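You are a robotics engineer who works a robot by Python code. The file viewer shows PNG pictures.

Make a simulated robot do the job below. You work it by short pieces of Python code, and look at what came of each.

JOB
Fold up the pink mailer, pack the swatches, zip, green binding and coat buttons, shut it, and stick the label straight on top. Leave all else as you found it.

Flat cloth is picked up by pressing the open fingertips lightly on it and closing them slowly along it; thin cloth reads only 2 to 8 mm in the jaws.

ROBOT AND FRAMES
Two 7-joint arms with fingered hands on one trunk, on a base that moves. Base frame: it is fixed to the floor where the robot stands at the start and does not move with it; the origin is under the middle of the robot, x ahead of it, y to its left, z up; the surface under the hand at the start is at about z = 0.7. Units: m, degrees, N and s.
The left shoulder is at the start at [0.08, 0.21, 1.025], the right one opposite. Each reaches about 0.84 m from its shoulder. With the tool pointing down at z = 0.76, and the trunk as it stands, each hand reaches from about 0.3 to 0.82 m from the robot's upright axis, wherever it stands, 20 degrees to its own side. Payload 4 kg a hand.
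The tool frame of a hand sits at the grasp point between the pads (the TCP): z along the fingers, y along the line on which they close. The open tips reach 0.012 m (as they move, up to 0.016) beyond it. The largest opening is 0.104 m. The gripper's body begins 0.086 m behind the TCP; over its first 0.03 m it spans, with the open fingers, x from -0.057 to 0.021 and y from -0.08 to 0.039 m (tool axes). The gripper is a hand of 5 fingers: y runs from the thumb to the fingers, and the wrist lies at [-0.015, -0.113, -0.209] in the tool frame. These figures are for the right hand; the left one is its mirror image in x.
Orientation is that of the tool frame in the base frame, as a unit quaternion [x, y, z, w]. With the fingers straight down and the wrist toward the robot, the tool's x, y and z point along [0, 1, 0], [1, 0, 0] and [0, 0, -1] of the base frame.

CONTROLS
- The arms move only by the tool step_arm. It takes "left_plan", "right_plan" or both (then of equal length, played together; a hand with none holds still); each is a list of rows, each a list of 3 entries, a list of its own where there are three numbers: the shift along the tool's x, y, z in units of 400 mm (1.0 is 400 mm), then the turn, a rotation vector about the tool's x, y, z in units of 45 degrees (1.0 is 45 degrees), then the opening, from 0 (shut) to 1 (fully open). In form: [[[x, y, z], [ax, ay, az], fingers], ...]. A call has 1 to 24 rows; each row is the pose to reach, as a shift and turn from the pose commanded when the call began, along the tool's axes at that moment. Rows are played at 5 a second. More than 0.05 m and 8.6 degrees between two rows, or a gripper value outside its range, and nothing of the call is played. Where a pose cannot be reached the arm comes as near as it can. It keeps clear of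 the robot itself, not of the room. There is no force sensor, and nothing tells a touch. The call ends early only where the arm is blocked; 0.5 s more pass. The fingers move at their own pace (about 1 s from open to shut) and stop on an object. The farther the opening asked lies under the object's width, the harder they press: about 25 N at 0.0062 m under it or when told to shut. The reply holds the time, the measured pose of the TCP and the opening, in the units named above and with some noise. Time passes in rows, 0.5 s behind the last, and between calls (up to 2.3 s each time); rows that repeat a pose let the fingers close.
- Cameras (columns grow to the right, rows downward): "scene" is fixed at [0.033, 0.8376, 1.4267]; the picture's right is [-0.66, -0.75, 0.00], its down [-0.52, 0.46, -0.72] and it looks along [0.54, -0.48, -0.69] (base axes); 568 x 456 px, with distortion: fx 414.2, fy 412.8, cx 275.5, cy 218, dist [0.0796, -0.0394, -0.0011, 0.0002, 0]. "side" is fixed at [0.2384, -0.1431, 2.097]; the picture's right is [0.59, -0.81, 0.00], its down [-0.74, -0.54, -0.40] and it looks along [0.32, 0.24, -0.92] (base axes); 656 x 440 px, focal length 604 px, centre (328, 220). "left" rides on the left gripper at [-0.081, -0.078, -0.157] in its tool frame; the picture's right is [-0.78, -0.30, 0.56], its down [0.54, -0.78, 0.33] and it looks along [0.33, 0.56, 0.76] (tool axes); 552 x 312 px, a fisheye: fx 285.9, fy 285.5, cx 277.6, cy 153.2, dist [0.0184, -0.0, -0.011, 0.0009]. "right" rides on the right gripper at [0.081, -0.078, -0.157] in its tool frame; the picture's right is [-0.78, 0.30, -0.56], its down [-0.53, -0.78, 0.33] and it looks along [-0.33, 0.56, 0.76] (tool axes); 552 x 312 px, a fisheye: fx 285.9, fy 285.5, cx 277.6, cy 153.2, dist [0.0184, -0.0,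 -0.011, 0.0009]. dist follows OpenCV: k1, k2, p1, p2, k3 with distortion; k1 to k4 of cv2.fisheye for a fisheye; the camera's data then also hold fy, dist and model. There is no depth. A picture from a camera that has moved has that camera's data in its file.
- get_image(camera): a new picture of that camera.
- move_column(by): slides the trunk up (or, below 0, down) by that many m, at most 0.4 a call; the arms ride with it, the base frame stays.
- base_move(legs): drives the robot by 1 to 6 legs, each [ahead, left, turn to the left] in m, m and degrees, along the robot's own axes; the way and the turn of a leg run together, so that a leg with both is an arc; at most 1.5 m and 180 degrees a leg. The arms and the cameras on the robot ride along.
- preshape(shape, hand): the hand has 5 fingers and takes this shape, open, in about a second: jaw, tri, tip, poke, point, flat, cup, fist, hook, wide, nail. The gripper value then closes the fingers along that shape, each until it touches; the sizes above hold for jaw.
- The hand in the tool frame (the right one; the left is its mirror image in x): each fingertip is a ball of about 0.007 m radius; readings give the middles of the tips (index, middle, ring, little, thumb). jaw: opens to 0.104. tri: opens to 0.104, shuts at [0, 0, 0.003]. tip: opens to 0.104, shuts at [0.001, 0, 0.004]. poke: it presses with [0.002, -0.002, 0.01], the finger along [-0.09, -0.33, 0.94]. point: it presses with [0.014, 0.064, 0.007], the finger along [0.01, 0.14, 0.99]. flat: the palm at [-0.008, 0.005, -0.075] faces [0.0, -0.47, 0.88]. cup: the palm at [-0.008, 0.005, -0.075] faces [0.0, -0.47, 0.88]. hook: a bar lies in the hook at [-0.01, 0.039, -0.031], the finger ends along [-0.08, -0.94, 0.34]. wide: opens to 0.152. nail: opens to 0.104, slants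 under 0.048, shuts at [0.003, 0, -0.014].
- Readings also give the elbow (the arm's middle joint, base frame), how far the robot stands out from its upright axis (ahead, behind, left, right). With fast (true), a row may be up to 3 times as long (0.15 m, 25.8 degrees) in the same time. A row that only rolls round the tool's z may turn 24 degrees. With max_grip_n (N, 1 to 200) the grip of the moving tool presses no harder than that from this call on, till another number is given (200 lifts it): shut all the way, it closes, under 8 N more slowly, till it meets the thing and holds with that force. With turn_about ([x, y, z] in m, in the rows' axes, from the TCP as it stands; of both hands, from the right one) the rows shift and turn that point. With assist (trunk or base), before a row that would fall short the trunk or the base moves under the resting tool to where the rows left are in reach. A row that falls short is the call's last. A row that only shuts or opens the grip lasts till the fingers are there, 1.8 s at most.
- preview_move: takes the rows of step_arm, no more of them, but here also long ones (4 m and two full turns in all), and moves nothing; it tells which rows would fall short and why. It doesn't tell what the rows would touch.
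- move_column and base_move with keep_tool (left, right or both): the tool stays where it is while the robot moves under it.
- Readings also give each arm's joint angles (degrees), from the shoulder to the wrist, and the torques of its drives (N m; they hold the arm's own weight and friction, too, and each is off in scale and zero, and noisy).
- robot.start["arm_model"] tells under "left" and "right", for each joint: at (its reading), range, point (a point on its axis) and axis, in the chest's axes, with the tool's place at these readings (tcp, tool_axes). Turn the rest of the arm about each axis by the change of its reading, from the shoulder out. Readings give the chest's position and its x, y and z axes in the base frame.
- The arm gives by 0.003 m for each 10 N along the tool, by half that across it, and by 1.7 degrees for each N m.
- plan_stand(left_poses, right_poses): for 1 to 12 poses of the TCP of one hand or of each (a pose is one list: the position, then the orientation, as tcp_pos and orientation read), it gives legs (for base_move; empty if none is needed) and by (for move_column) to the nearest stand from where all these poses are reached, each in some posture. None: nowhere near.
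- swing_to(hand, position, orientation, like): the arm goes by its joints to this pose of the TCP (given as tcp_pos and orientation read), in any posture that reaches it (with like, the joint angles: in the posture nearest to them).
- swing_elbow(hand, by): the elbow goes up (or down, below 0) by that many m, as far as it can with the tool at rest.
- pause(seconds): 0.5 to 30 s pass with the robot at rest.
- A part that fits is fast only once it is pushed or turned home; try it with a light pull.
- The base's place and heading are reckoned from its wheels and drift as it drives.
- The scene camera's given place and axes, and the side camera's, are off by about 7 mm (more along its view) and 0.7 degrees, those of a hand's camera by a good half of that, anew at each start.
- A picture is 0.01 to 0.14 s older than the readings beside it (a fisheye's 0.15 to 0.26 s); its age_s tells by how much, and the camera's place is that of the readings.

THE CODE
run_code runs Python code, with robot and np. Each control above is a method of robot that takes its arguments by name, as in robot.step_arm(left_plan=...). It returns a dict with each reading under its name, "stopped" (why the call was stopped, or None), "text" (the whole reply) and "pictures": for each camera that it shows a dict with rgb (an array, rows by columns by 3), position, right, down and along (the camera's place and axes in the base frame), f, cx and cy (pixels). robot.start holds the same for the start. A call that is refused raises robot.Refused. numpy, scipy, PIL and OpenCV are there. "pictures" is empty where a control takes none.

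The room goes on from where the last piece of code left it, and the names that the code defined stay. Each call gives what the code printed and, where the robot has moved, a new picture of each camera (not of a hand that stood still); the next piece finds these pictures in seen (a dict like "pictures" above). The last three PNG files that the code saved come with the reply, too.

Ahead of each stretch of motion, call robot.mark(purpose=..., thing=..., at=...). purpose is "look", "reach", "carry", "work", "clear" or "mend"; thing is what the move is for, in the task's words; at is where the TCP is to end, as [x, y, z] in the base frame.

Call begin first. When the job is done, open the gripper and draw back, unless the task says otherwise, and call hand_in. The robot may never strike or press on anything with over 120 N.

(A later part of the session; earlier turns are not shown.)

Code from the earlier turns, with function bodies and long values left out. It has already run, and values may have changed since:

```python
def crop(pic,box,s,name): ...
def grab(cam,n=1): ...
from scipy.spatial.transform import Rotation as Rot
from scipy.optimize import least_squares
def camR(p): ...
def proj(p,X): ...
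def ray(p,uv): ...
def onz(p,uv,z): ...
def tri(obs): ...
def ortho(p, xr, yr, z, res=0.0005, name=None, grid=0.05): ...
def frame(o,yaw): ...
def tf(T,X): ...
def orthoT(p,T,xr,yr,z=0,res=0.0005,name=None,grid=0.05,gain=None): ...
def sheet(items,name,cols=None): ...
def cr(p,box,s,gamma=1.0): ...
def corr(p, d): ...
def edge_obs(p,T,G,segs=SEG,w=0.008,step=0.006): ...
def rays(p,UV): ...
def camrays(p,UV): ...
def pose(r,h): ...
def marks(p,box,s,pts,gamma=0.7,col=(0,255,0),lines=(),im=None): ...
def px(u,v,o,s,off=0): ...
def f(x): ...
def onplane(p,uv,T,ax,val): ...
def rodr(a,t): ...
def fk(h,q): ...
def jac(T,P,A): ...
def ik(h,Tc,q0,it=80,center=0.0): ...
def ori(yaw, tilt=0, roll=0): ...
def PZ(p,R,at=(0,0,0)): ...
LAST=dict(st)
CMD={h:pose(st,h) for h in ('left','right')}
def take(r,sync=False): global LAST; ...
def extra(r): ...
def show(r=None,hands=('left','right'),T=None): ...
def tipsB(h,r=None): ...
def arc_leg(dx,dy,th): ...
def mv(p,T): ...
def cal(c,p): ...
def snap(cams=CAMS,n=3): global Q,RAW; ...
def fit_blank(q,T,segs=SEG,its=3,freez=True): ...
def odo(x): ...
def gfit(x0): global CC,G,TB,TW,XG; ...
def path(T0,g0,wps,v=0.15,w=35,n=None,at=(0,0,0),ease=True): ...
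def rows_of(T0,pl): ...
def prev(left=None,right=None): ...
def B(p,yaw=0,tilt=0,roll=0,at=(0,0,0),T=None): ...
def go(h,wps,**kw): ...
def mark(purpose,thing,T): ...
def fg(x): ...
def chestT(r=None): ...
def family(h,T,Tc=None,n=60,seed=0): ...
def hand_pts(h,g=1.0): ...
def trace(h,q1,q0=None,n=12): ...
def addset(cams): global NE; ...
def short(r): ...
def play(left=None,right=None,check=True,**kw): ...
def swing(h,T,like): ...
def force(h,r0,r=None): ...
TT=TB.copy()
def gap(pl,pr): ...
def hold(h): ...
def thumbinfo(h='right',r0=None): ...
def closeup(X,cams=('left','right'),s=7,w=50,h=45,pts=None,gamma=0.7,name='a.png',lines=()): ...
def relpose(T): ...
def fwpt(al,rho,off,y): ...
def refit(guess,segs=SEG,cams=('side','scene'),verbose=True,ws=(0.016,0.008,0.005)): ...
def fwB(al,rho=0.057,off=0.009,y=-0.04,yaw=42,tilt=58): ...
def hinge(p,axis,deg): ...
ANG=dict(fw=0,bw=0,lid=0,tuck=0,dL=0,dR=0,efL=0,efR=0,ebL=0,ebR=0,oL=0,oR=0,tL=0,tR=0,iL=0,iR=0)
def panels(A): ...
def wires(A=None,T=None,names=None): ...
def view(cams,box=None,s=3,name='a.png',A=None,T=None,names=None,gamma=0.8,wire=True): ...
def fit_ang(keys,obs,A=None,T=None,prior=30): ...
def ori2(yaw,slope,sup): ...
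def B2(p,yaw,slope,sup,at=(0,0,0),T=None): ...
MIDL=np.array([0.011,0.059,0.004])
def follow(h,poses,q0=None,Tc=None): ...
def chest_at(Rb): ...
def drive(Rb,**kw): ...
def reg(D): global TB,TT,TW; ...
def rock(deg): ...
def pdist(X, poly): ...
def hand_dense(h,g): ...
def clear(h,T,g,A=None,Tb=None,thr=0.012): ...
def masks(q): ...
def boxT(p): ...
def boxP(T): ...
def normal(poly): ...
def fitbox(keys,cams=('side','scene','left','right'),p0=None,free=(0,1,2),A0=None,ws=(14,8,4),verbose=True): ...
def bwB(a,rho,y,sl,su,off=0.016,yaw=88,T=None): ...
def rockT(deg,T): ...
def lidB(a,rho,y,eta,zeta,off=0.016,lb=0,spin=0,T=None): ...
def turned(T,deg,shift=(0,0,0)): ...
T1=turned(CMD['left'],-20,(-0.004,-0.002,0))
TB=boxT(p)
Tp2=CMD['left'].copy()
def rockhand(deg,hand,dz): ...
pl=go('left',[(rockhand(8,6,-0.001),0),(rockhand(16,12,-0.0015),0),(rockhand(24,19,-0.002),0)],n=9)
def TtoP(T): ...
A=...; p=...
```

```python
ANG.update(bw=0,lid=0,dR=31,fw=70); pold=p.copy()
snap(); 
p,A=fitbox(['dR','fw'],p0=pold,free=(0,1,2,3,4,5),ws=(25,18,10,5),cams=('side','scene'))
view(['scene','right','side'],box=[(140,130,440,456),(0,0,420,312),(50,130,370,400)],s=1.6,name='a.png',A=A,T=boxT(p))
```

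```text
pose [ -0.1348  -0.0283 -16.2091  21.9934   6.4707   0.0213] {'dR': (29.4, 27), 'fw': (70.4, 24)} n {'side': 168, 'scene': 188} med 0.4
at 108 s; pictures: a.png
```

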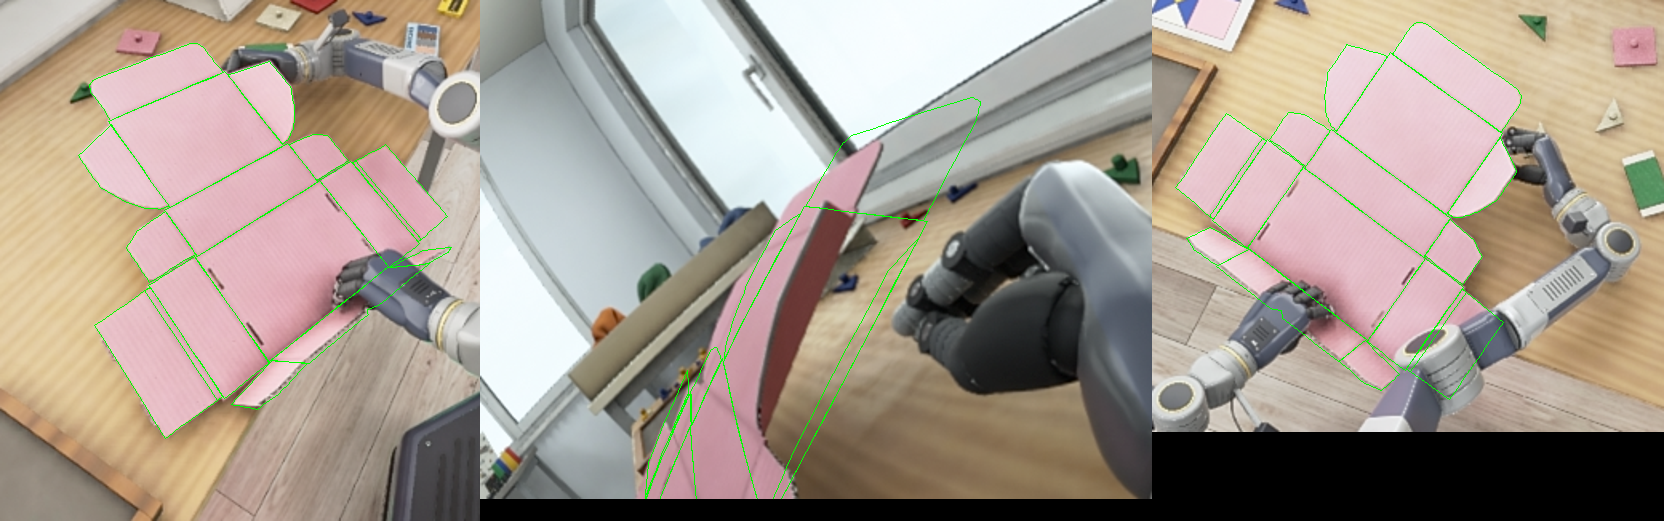

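```python
take(robot.pause(seconds=0.5)); show(hands=['left'],T=TT); print(np.array(LAST['left_fingertips']))
snap(); print({c:Q[c]['age_s'] for c in Q})
p,A=fitbox(['dR','fw'],p0=p,free=(0,1,2,3,4,5),ws=(25,18,10,5),cams=('side','scene'))
view(['scene','right'],box=[(140,130,440,456),(0,0,420,312)],s=1.6,name='a.png',A=A,T=boxT(p))
```

```text
t 108.3 stopped None []
  left tcp [-0.2221 -0.0404  0.0025] err mm [-2.  -2.4  1.8] deg 0.5 w 0.0021 q [  52   41 -135  112  -40  -56   78] tau [ 0.5  6.1  3.6  4.3 -0.7 -0.4  0. ]
[[-0.0054  0.0076  0.0018]
 [ 0.0098  0.0055  0.0045]
 [ 0.0274  0.0051  0.0002]
 [ 0.043   0.0072 -0.012 ]
 [ 0.0002 -0.0064  0.0013]]
{'scene': 0.055, 'side': 0.043, 'left': 0.232, 'right': 0.241}
pose [ -0.1332  -0.0264 -15.7541  20.587    5.8216   0.0203] {'dR': (30.3, 26), 'fw': (70.5, 30)} n {'side': 170, 'scene': 193} med 0.38
at 108 s; pictures: scene, side, a.png
```

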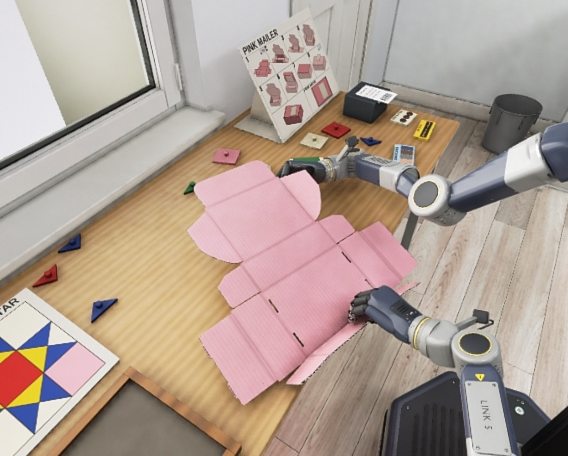

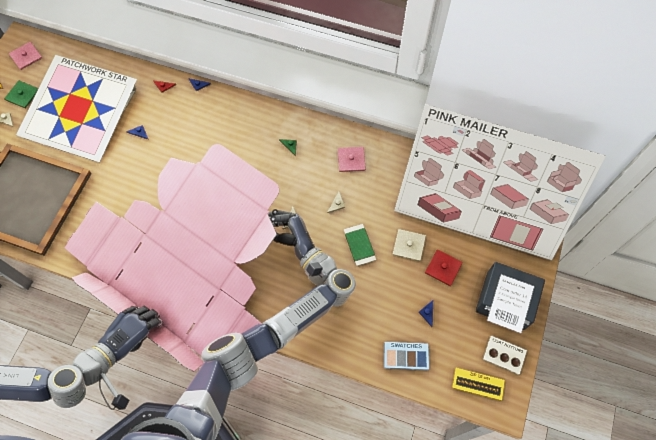

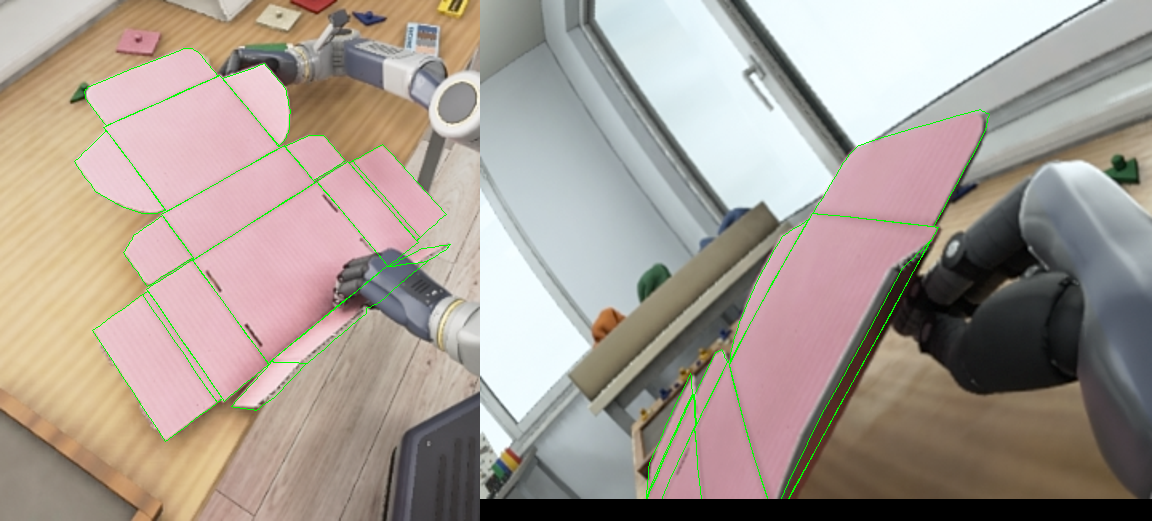

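```python
Tr=boxT(p); ANG.update(A)
D=np.linalg.inv(TT)@Tr; rk=np.degrees(np.arcsin(np.hypot(D[0,2],D[1,2]))); Tfl=rockT(-rk,Tr); pf=TtoP(Tfl); print(rk,pf.round(4)); TB=boxT(np.r_[pf[:3],0,0,0])
print('now',tf(np.linalg.inv(Tr),CMD['right'][:3,3]).round(3),clear('right',CMD['right'],0,Tb=Tr,thr=0.03))
for rho,y,eta,zeta,spin,off in [(0.145,-0.11,5,-6,8,0.03),(0.14,-0.075,5,-6,8,0.028),(0.14,-0.075,5,-10,12,0.028),(0.145,-0.075,2,-10,12,0.03),(0.14,-0.075,5,-13,12,0.032)]:
    T=lidB(0,rho,y,eta,zeta,off,spin=spin,T=Tr); print(rho,y,eta,zeta,spin,tf(np.linalg.inv(TT),T[:3,3]).round(3),clear('right',T,0,Tb=Tr,thr=0.03))
Tin=lidB(0,0.14,-0.075,5,-10,0.028,spin=12,T=Tr); print(tf(np.linalg.inv(TB),Tin[:3,3]))
A=dict(ANG); seq=[]
for a,lb,rho,eta,zeta,spin in [(19,9,0.138,5,-10,12),(35,14,0.135,9,-9,8),(55,17,0.128,17,-7,3),(75,16,0.11,27,-4,0),(95,12,0.092,35,0,0),(115,8,0.086,38,10,0),(130,0,0.085,38,20,0),(142,-10,0.085,35,30,0)]:
    A.update(bw=a,lid=lb); T=lidB(a,rho,-0.075,eta,zeta,0.02,lb,spin); seq.append(T); print(a,tf(np.linalg.inv(TB),T[:3,3]).round(3),clear('right',T,0,A),gap([(B((0.0,-0.045,0.009),-2,3,at=MIDL),1)],[(T,0)]))
q=follow('right',[Tin]+seq)
```

```text
21.35982821626448 [ -0.129   -0.0264 -16.7683   0.0663  -0.2244   0.0003]
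now [ 0.25  -0.102 -0.016] {'lid': (0, '0-7'), 'tuck': (7, '0-7'), 'dR': (0, '0-7'), 'table': (14, '14')}
0.145 -0.11 5 -6 8 [ 0.043 -0.195  0.059] {'lid': (16, '0'), 'dR': (16, '0'), 'iR': (27, '14'), 'table': (-29, '14')}
0.14 -0.075 5 -6 8 [ 0.047 -0.16   0.062] {'bw': (28, '5-6'), 'lid': (7, '5'), 'dR': (7, '5'), 'ebR': (19, '13'), 'iR': (1, '14'), 'table': (-26, '14')}
0.14 -0.075 5 -10 12 [ 0.047 -0.16   0.062] {'bw': (26, '5-6'), 'lid': (3, '5'), 'dR': (3, '5'), 'ebR': (15, '13'), 'iR': (2, '14'), 'table': (-5, '14')}
0.145 -0.075 2 -10 12 [ 0.052 -0.162  0.062] {'bw': (28, '5-6'), 'lid': (5, '5'), 'dR': (5, '5'), 'ebR': (11, '13'), 'iR': (-6, '14'), 'table': (-8, '14')}
0.14 -0.075 5 -13 12 [ 0.049 -0.16   0.059] {'bw': (27, '5-6'), 'lid': (6, '5'), 'dR': (6, '5-6'), 'ebR': (13, '13'), 'iR': (3, '14'), 'table': (2, '14')}
[ 0.2073 -0.0772  0.0624]
19 [ 0.21  -0.075  0.038] {'lid': (-5, '5'), 'dR': (-5, '5'), 'iR': (-3, '14'), 'table': (-21, '14')} (np.float64(0.168), 0, 0, 6)
35 [ 0.189 -0.075  0.077] {'lid': (-2, '7'), 'dR': (-2, '7'), 'iR': (9, '14'), 'table': (-16, '14')} (np.float64(0.158), 0, 8, 5)
55 [ 0.152 -0.075  0.107] {'lid': (-3, '7'), 'dR': (-3, '7-10')} (np.float64(0.14), 0, 8, 5)
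75 [ 0.112 -0.075  0.109] {'lid': (-5, '7-10'), 'dR': (-5, '7-10')} (np.float64(0.107), 0, 8, 0)
95 [ 0.081 -0.075  0.098] {'bw': (11, '5'), 'lid': (-2, '7-10'), 'dR': (-2, '7-10')} (np.float64(0.074), 0, 8, 0)
115 [ 0.053 -0.075  0.089] {'bw': (11, '4'), 'lid': (4, '0'), 'dR': (7, '7-10')} (np.float64(0.047), 0, 8, 0)
130 [ 0.035 -0.075  0.079] {'bw': (10, '4'), 'lid': (4, '0')} (np.float64(0.031), 0, 8, 0)
142 [ 0.024 -0.075  0.068] {'bw': (10, '4'), 'lid': (4, '0')} (np.float64(0.021), 0, 7, 0)
[-23.  26.  71.  66.  72. -66. -26.] 0.0001 elbow [ 0.19 -0.15 -0.27]
[-22.  26.  71.  62.  73. -64. -39.] 0.0000 elbow [ 0.19 -0.15 -0.27]
[-19.  27.  69.  62.  82. -76. -62.] 0.0000 elbow [ 0.19 -0.15 -0.27]
[-16.  27.  64.  66.  83. -90. -81.] 0.0000 elbow [ 0.2  -0.16 -0.27]
[-16.  24.  59.  75.  80. -97. -94.] 0.0000 elbow [ 0.18 -0.16 -0.28]
[ -21.   18.   57.   85.   77.  -97. -102.] 0.0002 elbow [ 0.15 -0.17 -0.29]
[ -22.   15.   54.   90.   74. -100. -109.] 0.0001 elbow [ 0.14 -0.17 -0.29]
[ -20.   17.   51.   90.   69. -106. -109.] 0.0000 elbow [ 0.15 -0.17 -0.29]
[ -16.   22.   48.   83.   65. -115. -108.] 0.0001 elbow [ 0.17 -0.17 -0.28]
at 108 s; pictures: none, as the robot has not moved
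```

```python
Tr2=rockT(6,Tr)
TL=rockT(6,CMD['left']); TL[:3,:3]=rockT(2,CMD['left'])[:3,:3]; TL[2,3]-=0.0005
Tin=CMD['right'].copy(); Tin[:3,:3]=Rot.from_euler('z',-10,degrees=True).as_matrix()@Tin[:3,:3]; Tin[:3,3]=tf(Tr2,[0.222,-0.062,-0.031])
print(tf(np.linalg.inv(TT),Tin[:3,3]),clear('right',Tin,0,Tb=Tr2,thr=0.03))
pl=go('left',[(TL,0)],n=4); pr=[(CMD['right'],0)]*3+go('right',[(Tin,0)],n=7)
print([clear('right',t[0],0,Tb=Tr2,thr=0.006) for t in pr[3::2]])
print(robot.preview_move(left_plan=rows_of(CMD['left'],pl+[pl[-1]]*6),right_plan=rows_of(CMD['right'],pr))['text'].split('\n')[0])
```

```text
[ 0.0512 -0.1499  0.0878] {'lid': (5, '5-6'), 'tuck': (20, '7-10'), 'dR': (5, '5-6'), 'table': (19, '14')}
[{}, {}, {}, {'lid': (5, '5-6'), 'dR': (5, '5-6')}]
every row is in reach
at 108 s; pictures: scene, side
```

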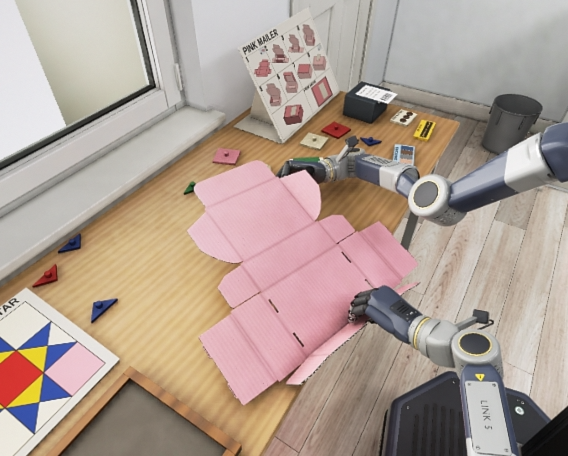

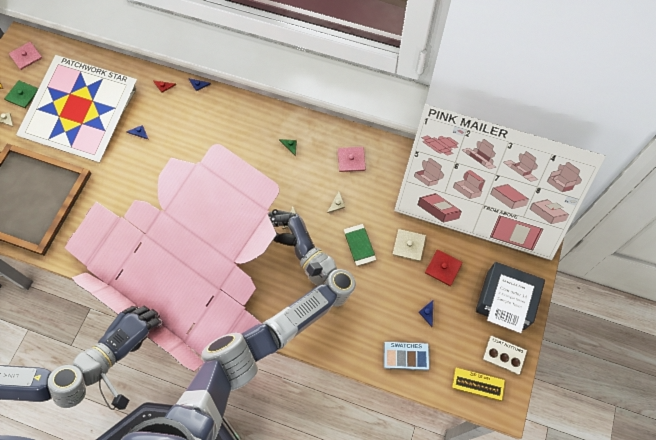

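```python
mark('reach','back wall and lid of the pink mailer',Tin); play(pl,pr); show(T=TT)
snap(); p,A=fitbox(['dR','fw','lid'],p0=TtoP(Tr2),free=(0,1,2,3,4,5),ws=(25,18,10,5),cams=('side','scene'))
view(['scene','right'],box=[(140,100,440,456),(0,0,420,312)],s=1.6,name='a.png',A=A,T=boxT(p))
Tr=boxT(p); ANG.update(A); D=np.linalg.inv(TT)@Tr; rk=np.degrees(np.arcsin(np.hypot(D[0,2],D[1,2]))); pf=TtoP(rockT(-rk,Tr)); print(rk,pf.round(4)); TB=boxT(np.r_[pf[:3],0,0,0])
print('now',tf(np.linalg.inv(Tr),CMD['right'][:3,3]).round(3),clear('right',CMD['right'],0,Tb=Tr,thr=0.03), tf(np.linalg.inv(Tr),CMD['left'][:3,3]).round(3))
```

```text
t 110.7 stopped None ["left joints allow a turn about the tool's z of: [230.0, -90.0]", "right joints allow a turn about the tool's z of: [150.0, -50.0]"]
  left tcp [-0.2204 -0.0401 -0.0017] err mm [-0.3 -2.1  1.9] deg 0.6 w 0.0021 q [  53   40 -138  110  -46  -55   82] tau [ 0.5  5.5  2.9  4.5 -0.6 -0.3  0.1]
  right tcp [ 0.0521 -0.1503  0.0899] err mm [ 0.9 -0.4  2. ] deg 0.3 w 0.0 q [ -9  34  62  59  65 -80 -30] tau [ 0.  11.5 -1.2  4.3  1.2 -0.3 -0.1]
pose [ -0.1374  -0.0236 -13.9525  27.6397   7.2982   0.0263] {'dR': (29.5, 35), 'fw': (71.4, 29), 'lid': (0.7, 3)} n {'side': 167, 'scene': 199} med 0.37
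28.51342812145024 [ -0.13    -0.0236 -15.7116   0.0406  -0.1458   0.0007]
now [ 0.222 -0.069 -0.036] {'lid': (13, '5-6'), 'tuck': (28, '7-10'), 'dR': (13, '5-6'), 'table': (19, '14')} [-0.08  -0.037  0.013]
at 111 s; pictures: scene, right, left, side, a.png
```

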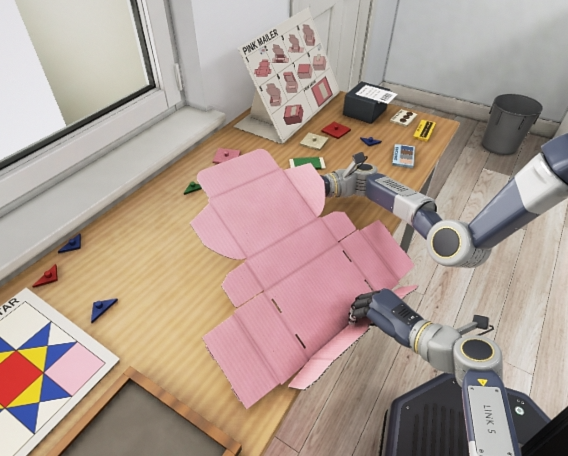

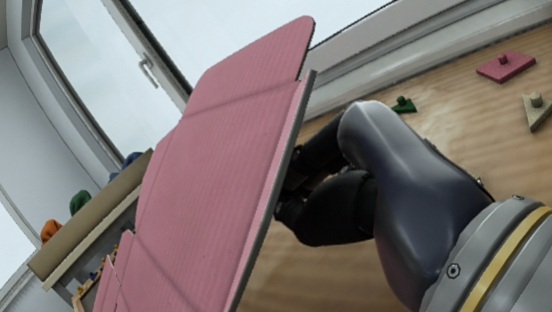

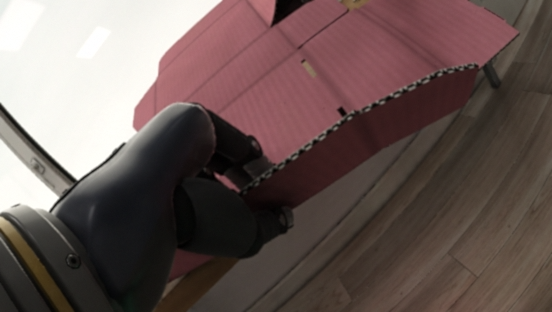

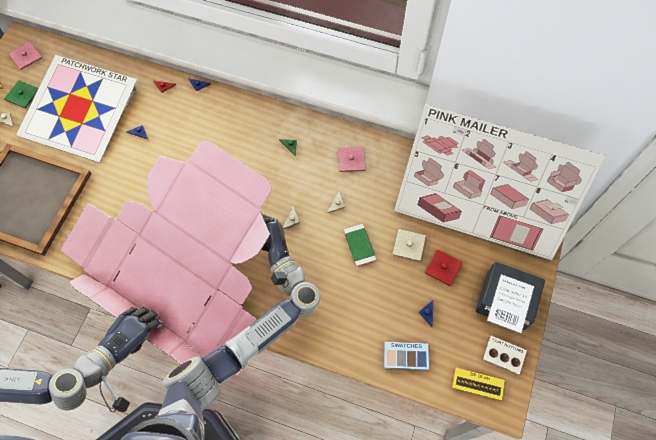

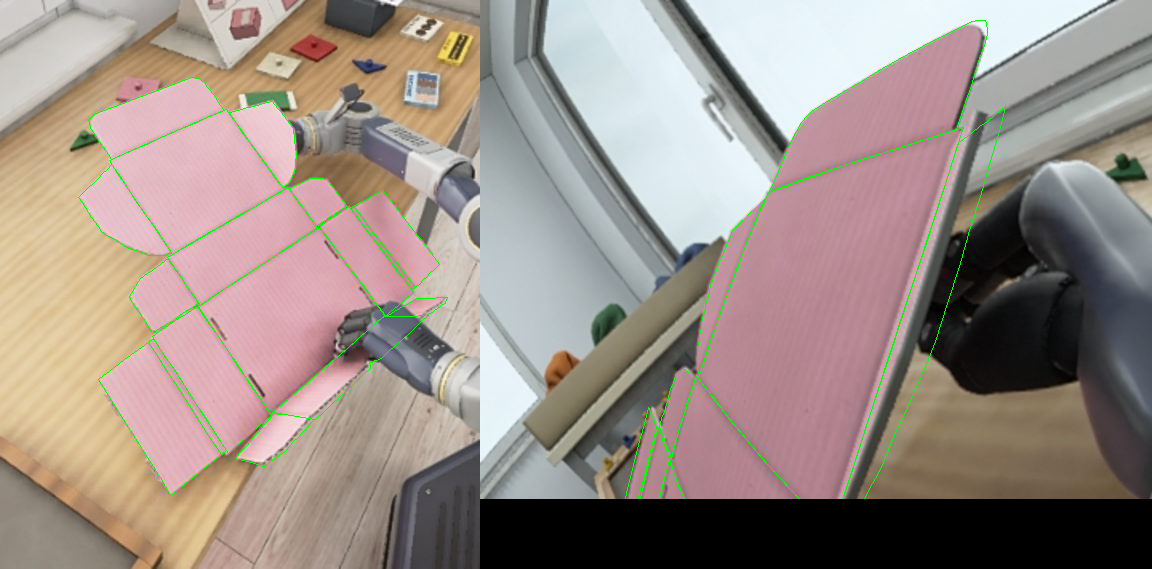

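```python
Thold=lambda z,x=0.002: B((x,-0.045,z),-3,4,at=MIDL)
pl=go('left',[(rockT(26,B((-0.05,-0.03,0.013),-4,6,at=MIDL)),0.35),(rockT(25,Thold(0.011)),1.0)],n=7,at=MIDL,ease=False)
pl+=path(pl[-1][0],1,[(rockT(ph,Thold(z)),1) for ph,z in ((18,0.007),(9,0.004),(0,0.002))],n=7,at=MIDL)
BW=[(38,15,0.140,17,-9,7,0.024),(55,17,0.131,21,-7,3,0.023),(75,16,0.112,28,-4,0,0.023),(95,12,0.094,35,0,0,0.021),(115,8,0.087,38,10,0,0.017),(130,0,0.085,38,19,0,0.016),(142,-10,0.085,35,27,0,0.016)]
def bwpose(k,y=-0.068,T=None):
    a,lb,rho,eta,zeta,spin,off=k; return lidB(a,rho,y,eta,zeta,off,lb,spin,T=T)
pr=[(CMD['right'],0)]*7+go('right',[(bwpose(BW[0]),0)],n=7)
A=dict(ANG)
for k in BW[:3]:
    A.update(bw=k[0],lid=k[1]); print(k[0],tf(np.linalg.inv(TB),bwpose(k)[:3,3]).round(3),clear('right',bwpose(k),0,A,thr=0.02))
print([clear('right',t[0],0,thr=0.02).get('table') for t in pr[7:]]); print([clear('left',t[0],t[1],Tb=rockT(25.5,TB),thr=0.004) for t in pl[:7:2]])
print(robot.preview_move(left_plan=rows_of(CMD['left'],pl),right_plan=rows_of(CMD['right'],pr))['text'].split('\n')[0])
```

```text
38 [ 0.191 -0.068  0.085] {'lid': (-2, '7-10'), 'dR': (-2, '7-10'), 'table': (12, '14')}
55 [ 0.155 -0.068  0.109] {'lid': (-4, '7-10'), 'dR': (-4, '7-10')}
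75 [ 0.115 -0.068  0.111] {'lid': (-3, '7-10'), 'dR': (-3, '7-10')}
[(18, '14'), (17, '14'), (16, '14'), (14, '14'), (13, '14'), (12, '14'), (12, '14')]
[{'floor': (2, '1'), 'fw': (-10, '0-7')}, {'floor': (0, '1'), 'fw': (-9, '2')}, {'floor': (0, '1'), 'fw': (4, '10-12')}, {'floor': (0, '1'), 'fw': (-5, '5-6')}]
every row is in reach
at 111 s; pictures: scene, side
```

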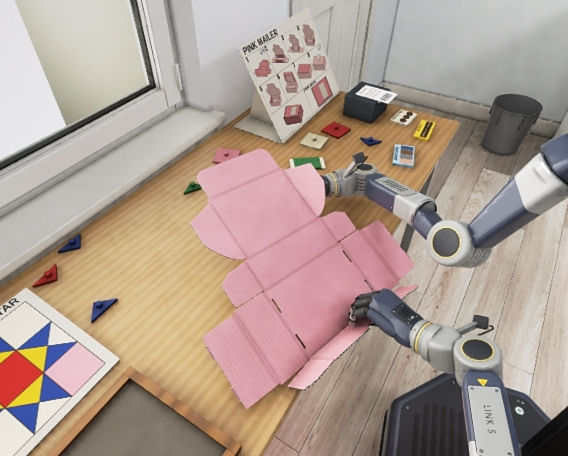

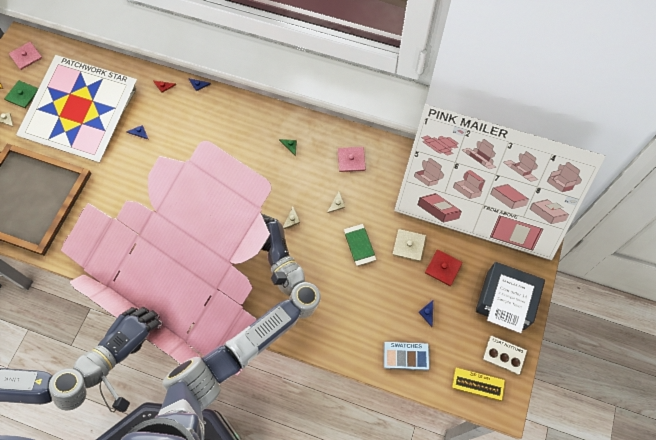

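```python
pl=go('left',[(rockT(25,Thold(0.012)),1.0)],n=6,ease=False)
pl+=path(pl[-1][0],1,[(rockT(ph,Thold(z)),1) for ph,z in ((18,0.008),(9,0.004),(0,0.002))],n=7,at=MIDL)
pr=[(CMD['right'],0)]*6+go('right',[(bwpose(BW[0]),0)],n=7)
print([clear('left',t[0],t[1],Tb=rockT(r_,TB),thr=0.004) for t,r_ in zip(pl[:6],(28,27,26,25.5,25.5,25.5))])
mark('work','back wall of the pink mailer',pr[-1][0]); play(pl,pr); show(); print(tipsB('left')[:3])
snap(); ANG.update(bw=38,lid=15,fw=76); p,A=fitbox(['bw','lid','dR','fw'],p0=boxP(TB)+[0,0,0,3,0,0.002],free=(0,1,2,3,4,5),ws=(25,18,10,5),cams=('side','scene'))
view(['scene','right'],box=[(140,100,440,456),(0,0,420,312)],s=1.6,name='a.png',A=A,T=boxT(p))
```

```text
[{'floor': (0, '1'), 'fw': (3, '4')}, {'floor': (0, '1'), 'table': (4, '1')}, {'floor': (0, '1')}, {'floor': (1, '1'), 'fw': (1, '5-6')}, {'floor': (1, '1'), 'fw': (-2, '5-6')}, {'floor': (1, '1'), 'fw': (-5, '5-6')}]
t 113.8 stopped None ["left joints allow a turn about the tool's z of: [210.0, -70.0]", "right joints allow a turn about the tool's z of: [210.0, -60.0]"]
  left tcp [-0.0535 -0.0522  0.0064] err mm [4.2 0.7 4.5] deg 1.1 w 0.0995 q [ 29  39 -97 107   9 -70  48] tau [-0.5  5.6  1.6  2.9  0.3 -0.3 -0. ]
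  right tcp [ 0.1921 -0.0672  0.0851] err mm [ 1.3  0.8 -0.3] deg 0.3 w 0.0 q [-13  31  63  61  73 -82 -63] tau [-1.  11.2 -1.5  5.1  1.4 -0.7  0. ]
[[ 0.0052 -0.0613  0.0087]
 [ 0.0106 -0.0451  0.0093]
 [ 0.0066 -0.028   0.0117]]
pose [ -0.1249  -0.0236 -11.4199   1.4446   0.0577   0.0005] {'bw': (40.3, 0), 'lid': (9.6, 3), 'dR': (29.6, 26), 'fw': (74.8, 17)} n {'side': 150, 'scene': 173} med 0.42
at 114 s; pictures: scene, right, left, side, a.png
```

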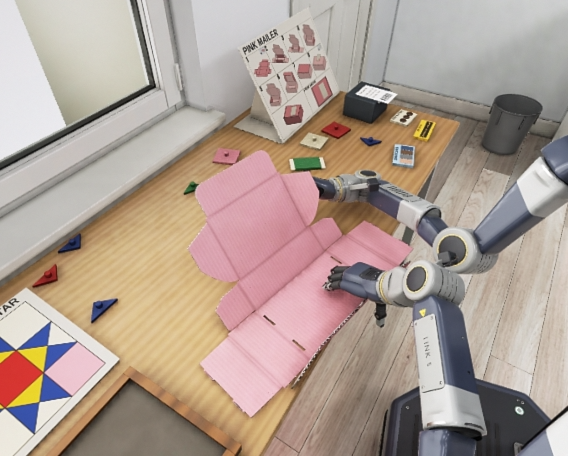

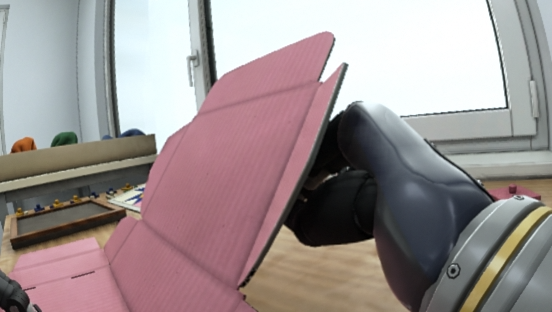

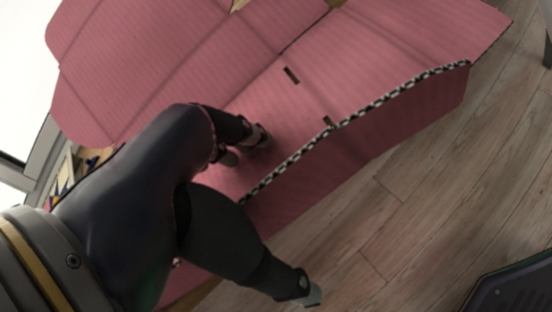

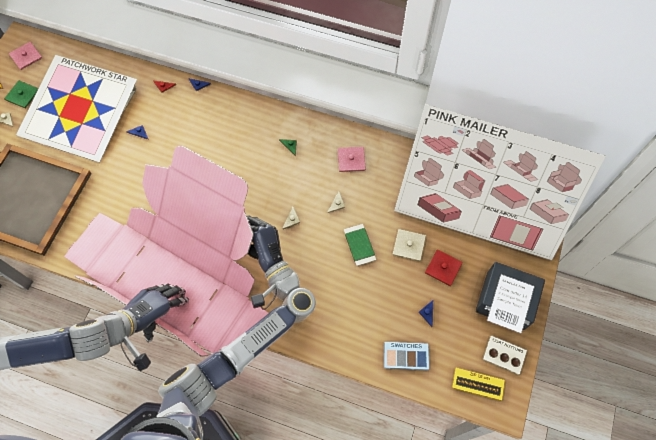

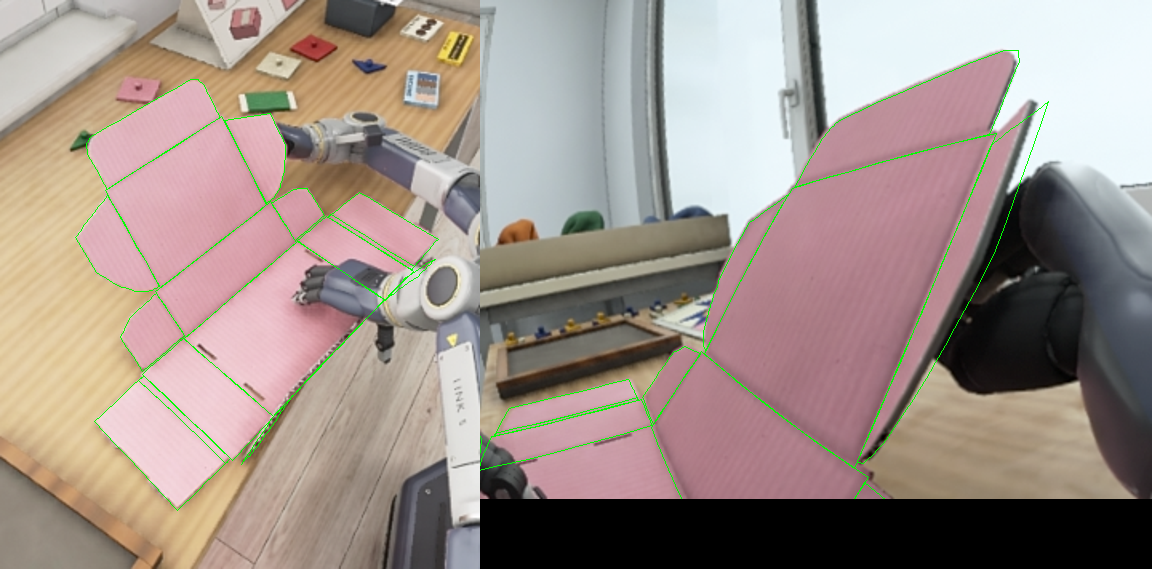

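```python
TB=boxT(np.r_[p[:3],0,0,0]); ANG.update(A); print(tf(np.linalg.inv(TB),CMD['right'][:3,3]),tipsB('left')[:3])
BW[1]=(56,13,0.131,21,-7,3,0.022); BW[2]=(76,13,0.112,28,-4,0,0.022); BW[3]=(97,10,0.094,35,0,0,0.02)
pr=go('right',[(bwpose(k,y),0) for k,y in zip(BW[1:4],(-0.078,-0.074,-0.072))],n=13)
pl=go('left',[(turned(CMD['left'],0,(0,0,-0.0015)),1)],n=3)
mark('work','back wall of the pink mailer',pr[-1][0]); play(pl,pr); show(); print(tipsB('left')[:3])
snap(); ANG.update(bw=95,lid=10); p,A=fitbox(['bw','lid','dR','fw'],p0=boxP(TB)+[0,0,0,2,0,0.001],free=(0,1,2,3,4,5),ws=(25,18,10,5),cams=('side','scene'))
view(['scene','side'],box=[(140,100,440,456),(40,140,340,400)],s=1.8,name='a.png',A=A,T=boxT(p))
```

```text
[ 0.1802 -0.0831  0.0854] [[-0.0044 -0.0626  0.0087]
 [ 0.0022 -0.0468  0.0093]
 [-0.0005 -0.0294  0.0117]]
t 116.9 stopped None ["left joints allow a turn about the tool's z of: [210.0, -70.0]", "right joints allow a turn about the tool's z of: [70.0, -110.0]"]
  left tcp [-0.0626 -0.0506  0.0076] err mm [ 3.8 -1.2  7.2] deg 2.0 w 0.1041 q [ 29  39 -97 108   8 -69  48] tau [-0.5  3.5 -0.6  2.1  1.3 -0.9 -0. ]
  right tcp [ 0.0785 -0.0706  0.0998] err mm [0.6 1.4 0.5] deg 0.1 w 0.0 q [ -14   24   51   78   74 -101 -103] tau [-0.3  9.  -1.   4.2  1.  -0.3  0.1]
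[[-0.0048 -0.0639  0.0108]
 [-0.0024 -0.0473  0.01  ]
 [-0.0011 -0.0307  0.0139]]
pose [ -0.131   -0.0214 -10.7134   0.29     0.0097   0.    ] {'bw': (95.8, 0), 'lid': (7.1, 3), 'dR': (29.4, 11), 'fw': (76.5, 17)} n {'side': 86, 'scene': 139} med 0.56
at 117 s; pictures: scene, right, left, side, a.png
```

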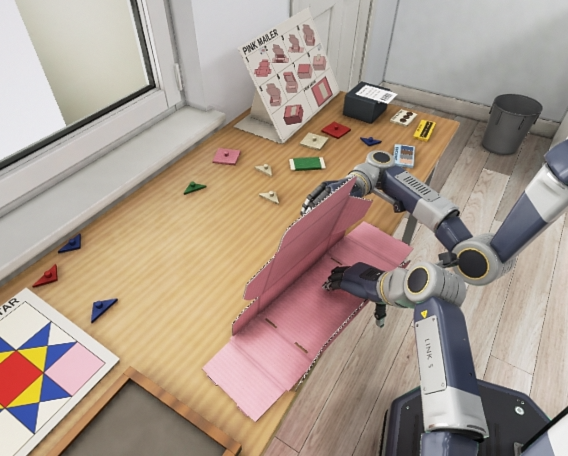

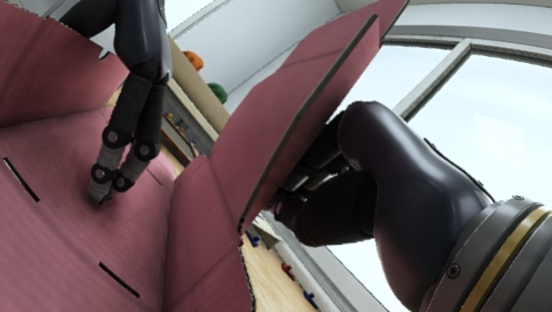

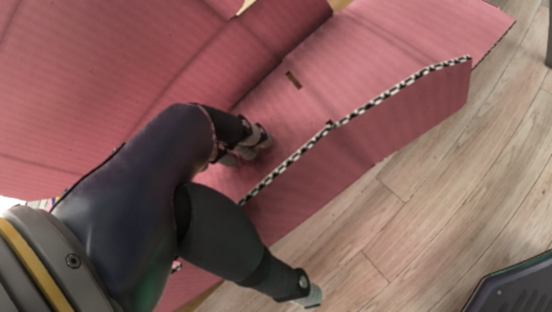

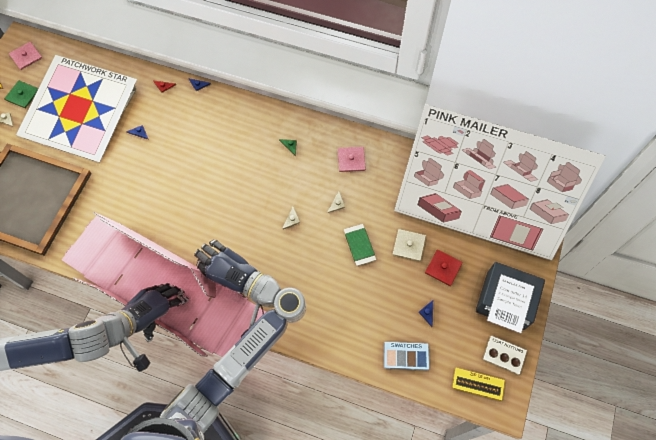

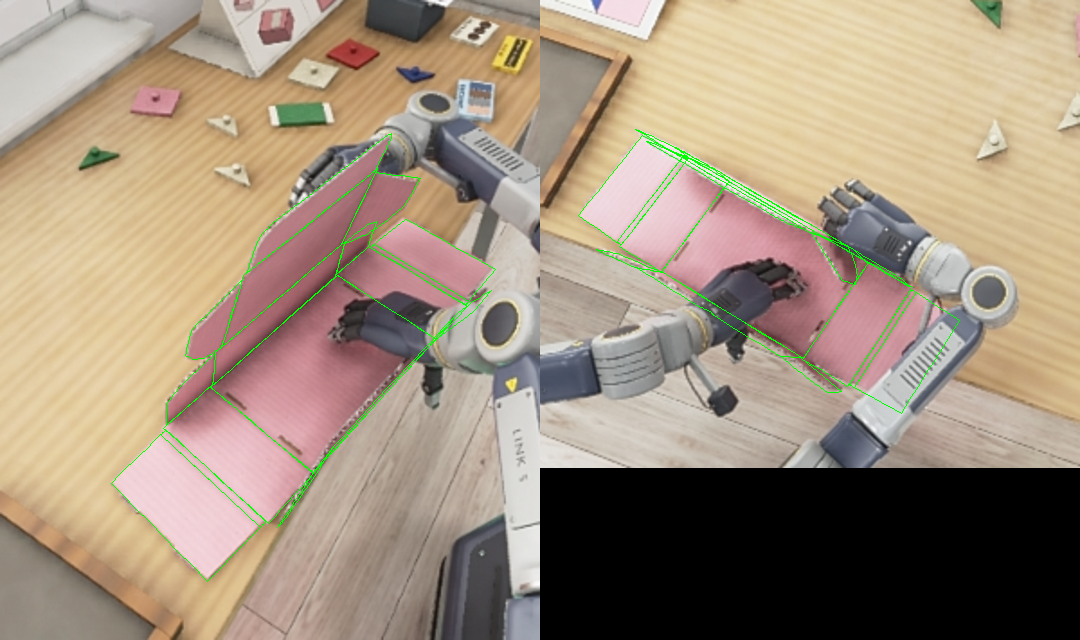

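```python
TB=boxT(np.r_[p[:3],0,0,0]); ANG.update(A)
pr=go('right',[(bwpose(k,-0.07),0) for k in [(115,6,0.086,38,10,0,0.016),(127,0,0.083,38,17,0,0.015),(136,-8,0.082,36,23,0,0.015)]],n=9)
mark('work','back wall of the pink mailer',pr[-1][0]); play(right=pr); show(); print(tipsB('left')[:3])
snap(); ANG.update(bw=130,lid=-6); p,A=fitbox(['bw','lid','dR','dL','tuck'],p0=boxP(TB),free=(0,1,2),ws=(25,18,10,5),cams=('side','scene'))
view(['scene','side','right'],box=[(180,130,440,456),(40,190,340,400),(0,0,400,312)],s=1.7,name='a.png',A=A,T=boxT(p))
```

```text
t 119.0 stopped None ["right joints allow a turn about the tool's z of: [200.0, -100.0]"]
  left tcp [-0.057  -0.0508  0.0072] err mm [ 3.7 -1.1  6.8] deg 1.9 w 0.1039 q [ 29  39 -97 108   8 -69  48] tau [-0.8  3.5 -0.3  2.   1.2 -0.8 -0. ]
  right tcp [ 0.03   -0.0701  0.0686] err mm [ 1.9 -0.1  0.3] deg 0.5 w 0.0 q [  -9   23   39   78   69 -112 -110] tau [-0.4  7.8 -0.3  3.8  0.5 -0.3  0.1]
[[ 0.0007 -0.0648  0.0103]
 [ 0.0033 -0.0482  0.0095]
 [ 0.0048 -0.0316  0.0133]]
pose [ -0.1294  -0.0216 -10.3644   0.       0.       0.    ] {'bw': (115.9, 17), 'lid': (10.6, 23), 'dR': (30.6, 3), 'dL': (-14.4, 1), 'tuck': (9.9, 3)} n {'side': 103, 'scene': 138} med 0.42
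at 119 s; pictures: scene, right, side, a.png
```

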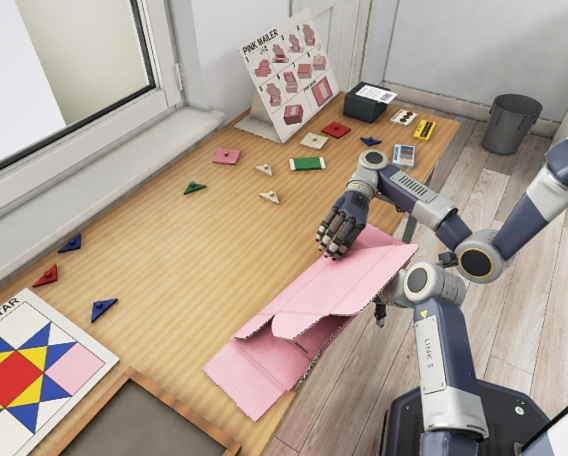

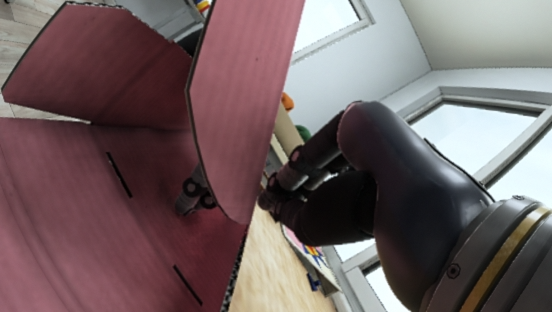

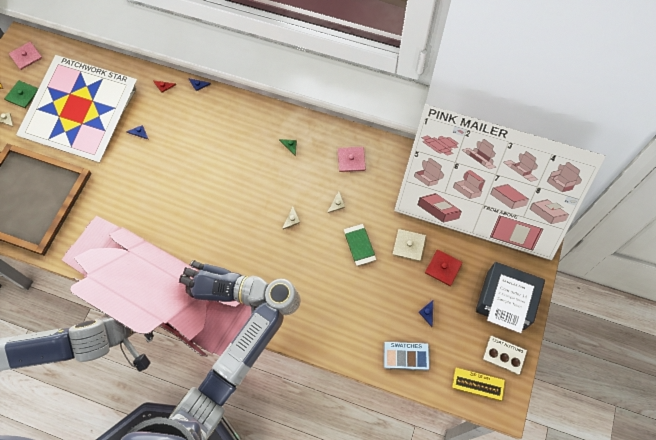

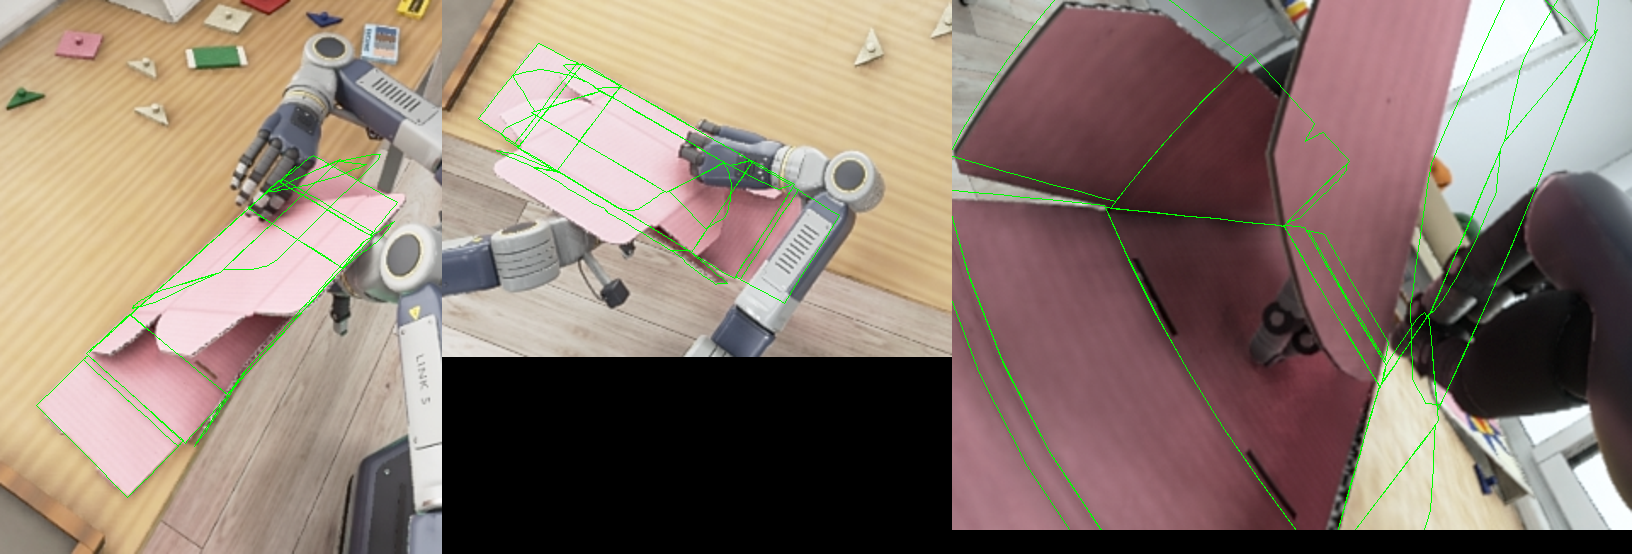

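```python
ANG.update(bw=134,lid=5,dL=0,tuck=0,dR=30); TB=boxT(p); p,A=fitbox(['bw','lid'],p0=p,free=(0,1,2),ws=(14,8,5),cams=('side','scene'))
view(['scene','side','right'],box=[(180,200,440,436),(40,200,290,380),(0,0,400,312)],s=[2,2.2,1.5],name='a.png',A=A,T=boxT(p))
print(clear('left',pose(LAST,'left'),1,A),clear('right',pose(LAST,'right'),0,A))
```

```text
pose [ -0.1293  -0.0216 -10.3362   0.       0.       0.    ] {'bw': (115.8, 17), 'lid': (31.4, 19)} n {'side': 114, 'scene': 143} med 0.44
{'floor': (-1, '1'), 'fw': (-1, '6-12'), 'lid': (-8, '12-13'), 'tuck': (-23, '13-14'), 'table': (2, '1')} {'bw': (-9, '5'), 'lid': (-12, '4-5'), 'dR': (-8, '5'), 'ebR': (-7, '5')}
at 119 s; pictures: a.png
```

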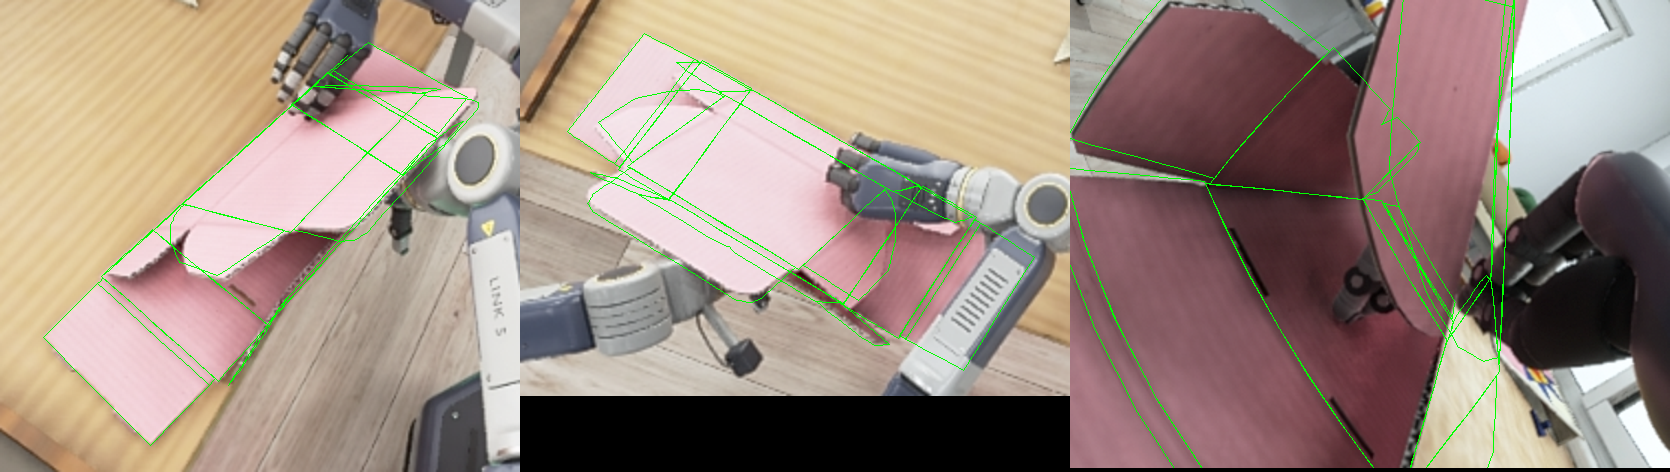

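```python
ANG.update(bw=134,lid=3)
A=dict(ANG); A.update(fit_ang(['bw','lid','tuck'],[('scene','dL',5,None,px(224,281,(180,200),2)),('scene','dL',4,None,px(188,272,(180,200),2)),('scene','ebL',2,None,px(126,279,(180,200),2)),('scene','tuck',3,4,px(420,172,(180,200),2)),('side','tuck',3,4,px(660,250,(40,200),2.2,520)),('right','dR',4,None,px(1349,135,(0,0),1.5,1070))]))
view(['scene','side','right'],box=[(180,200,440,436),(40,200,290,380),(0,0,400,312)],s=[2,2.2,1.5],name='a.png',A=A,names=['bw','lid','tuck','dL','dR','ebL','ebR'])
print(clear('left',pose(LAST,'left'),1,A),clear('right',pose(LAST,'right'),0,A))
```

```text
{'bw': np.float64(129.0), 'lid': np.float64(14.5), 'tuck': np.float64(-7.8)} [ 1.3  1.7  0.6  0.7 -0.1 -2.9 -0.7  1.2  0.7 -0.8]
{'floor': (-1, '1'), 'fw': (-1, '6-12'), 'lid': (-15, '12-13'), 'tuck': (-18, '13-14'), 'table': (2, '1')} {'bw': (-4, '4'), 'lid': (-6, '0'), 'dR': (3, '4-5'), 'ebR': (5, '5')}
at 119 s; pictures: a.png
```

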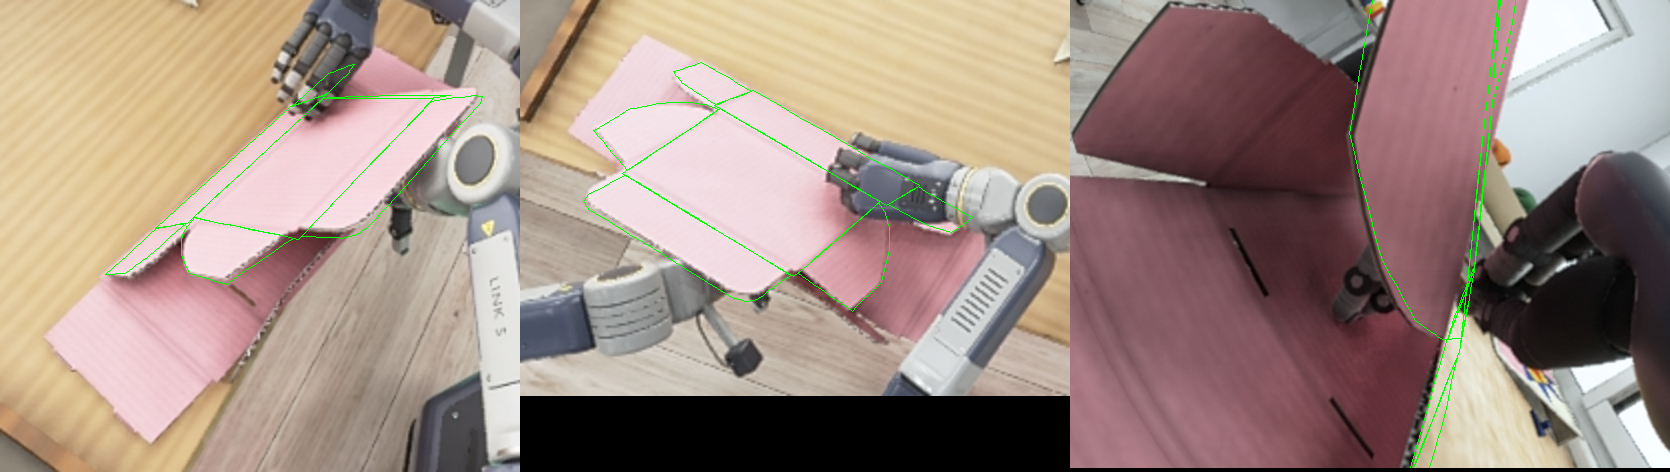

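```python
T1=CMD['right'].copy(); T1[:3,3]+=TB[:3,:3]@np.array([-0.0085,0,-0.0105])
pr=go('right',[(T1,0)],n=4); mark('work','back wall of the pink mailer',T1); play(right=pr); show(); snap()
A.update(bw=142,lid=-6,tuck=-3); view(['scene','side'],box=[(180,200,440,436),(40,200,290,380)],s=[2,2.2],name='a.png',A=A,names=['bw','lid','tuck','dL','dR','ebL','ebR'])
pr=go('right',[(bwpose(k,y),0) for k,y in [((125,0,0.083,38,16,0,0.017),-0.07),((102,4,0.086,37,3,0,0.021),-0.07),((82,0,0.088,38,-3,0,0.026),-0.072),((68,0,0.09,40,-5,0,0.032),-0.085)]],n=12)
mark('clear','back wall of the pink mailer',pr[-1][0]); play(right=pr); show()
snap(); ANG.update(bw=76,lid=0,tuck=0); p,A=fitbox(['bw','lid','dR','fw','ebL','efL','efR'],p0=boxP(TB),free=(0,1,2),ws=(18,10,5),cams=('side','scene'))
view(['scene','side','right'],box=[(180,100,440,436),(40,150,290,380),(0,0,400,312)],s=[1.8,2.2,1.5],name='b.png',A=A,T=boxT(p))
```

```text
t 120.3 stopped None ["right joints allow a turn about the tool's z of: [200.0, -100.0]"]
  left tcp [-0.0597 -0.0498  0.0072] err mm [ 2.9 -0.4  6.8] deg 2.1 w 0.0987 q [ 30  39 -98 108   8 -69  48] tau [-0.5  4.3  0.6  2.1  0.8 -0.5 -0. ]
  right tcp [ 0.0234 -0.0708  0.0663] err mm [ 5.7 -0.5  8.5] deg 0.8 w 0.0 q [  -7   20   35   79   72 -110 -110] tau [-3.2 -0.9 -2.3  0.4 -2.  -2.4  0.4]
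t 123.1 stopped None ["right joints allow a turn about the tool's z of: [240.0, -70.0]"]
  left tcp [-0.0583 -0.0485  0.008 ] err mm [4.3 0.9 7.6] deg 1.7 w 0.1042 q [ 29  39 -97 108   8 -69  48] tau [-0.9  4.   0.2  1.9  1.1 -0.6 -0. ]
  right tcp [ 0.1378 -0.0833  0.0737] err mm [0.2 1.7 1.2] deg 0.3 w 0.0 q [  3  34  38  58  65 -98 -75] tau [-0.7 11.6 -0.1  5.   1.3 -0.1  0. ]
pose [ -0.1304  -0.0217 -10.3643   0.       0.       0.    ] {'bw': (62.5, 0), 'lid': (2.0, 4), 'dR': (32.6, 23), 'fw': (76.7, 16), 'ebL': (-1.2, 23), 'efL': (-8.0, 0), 'efR': (-11.5, 17)} n {'side': 152, 'scene': 187} med 0.47
at 123 s; pictures: scene, right, side, a.png, b.png
```

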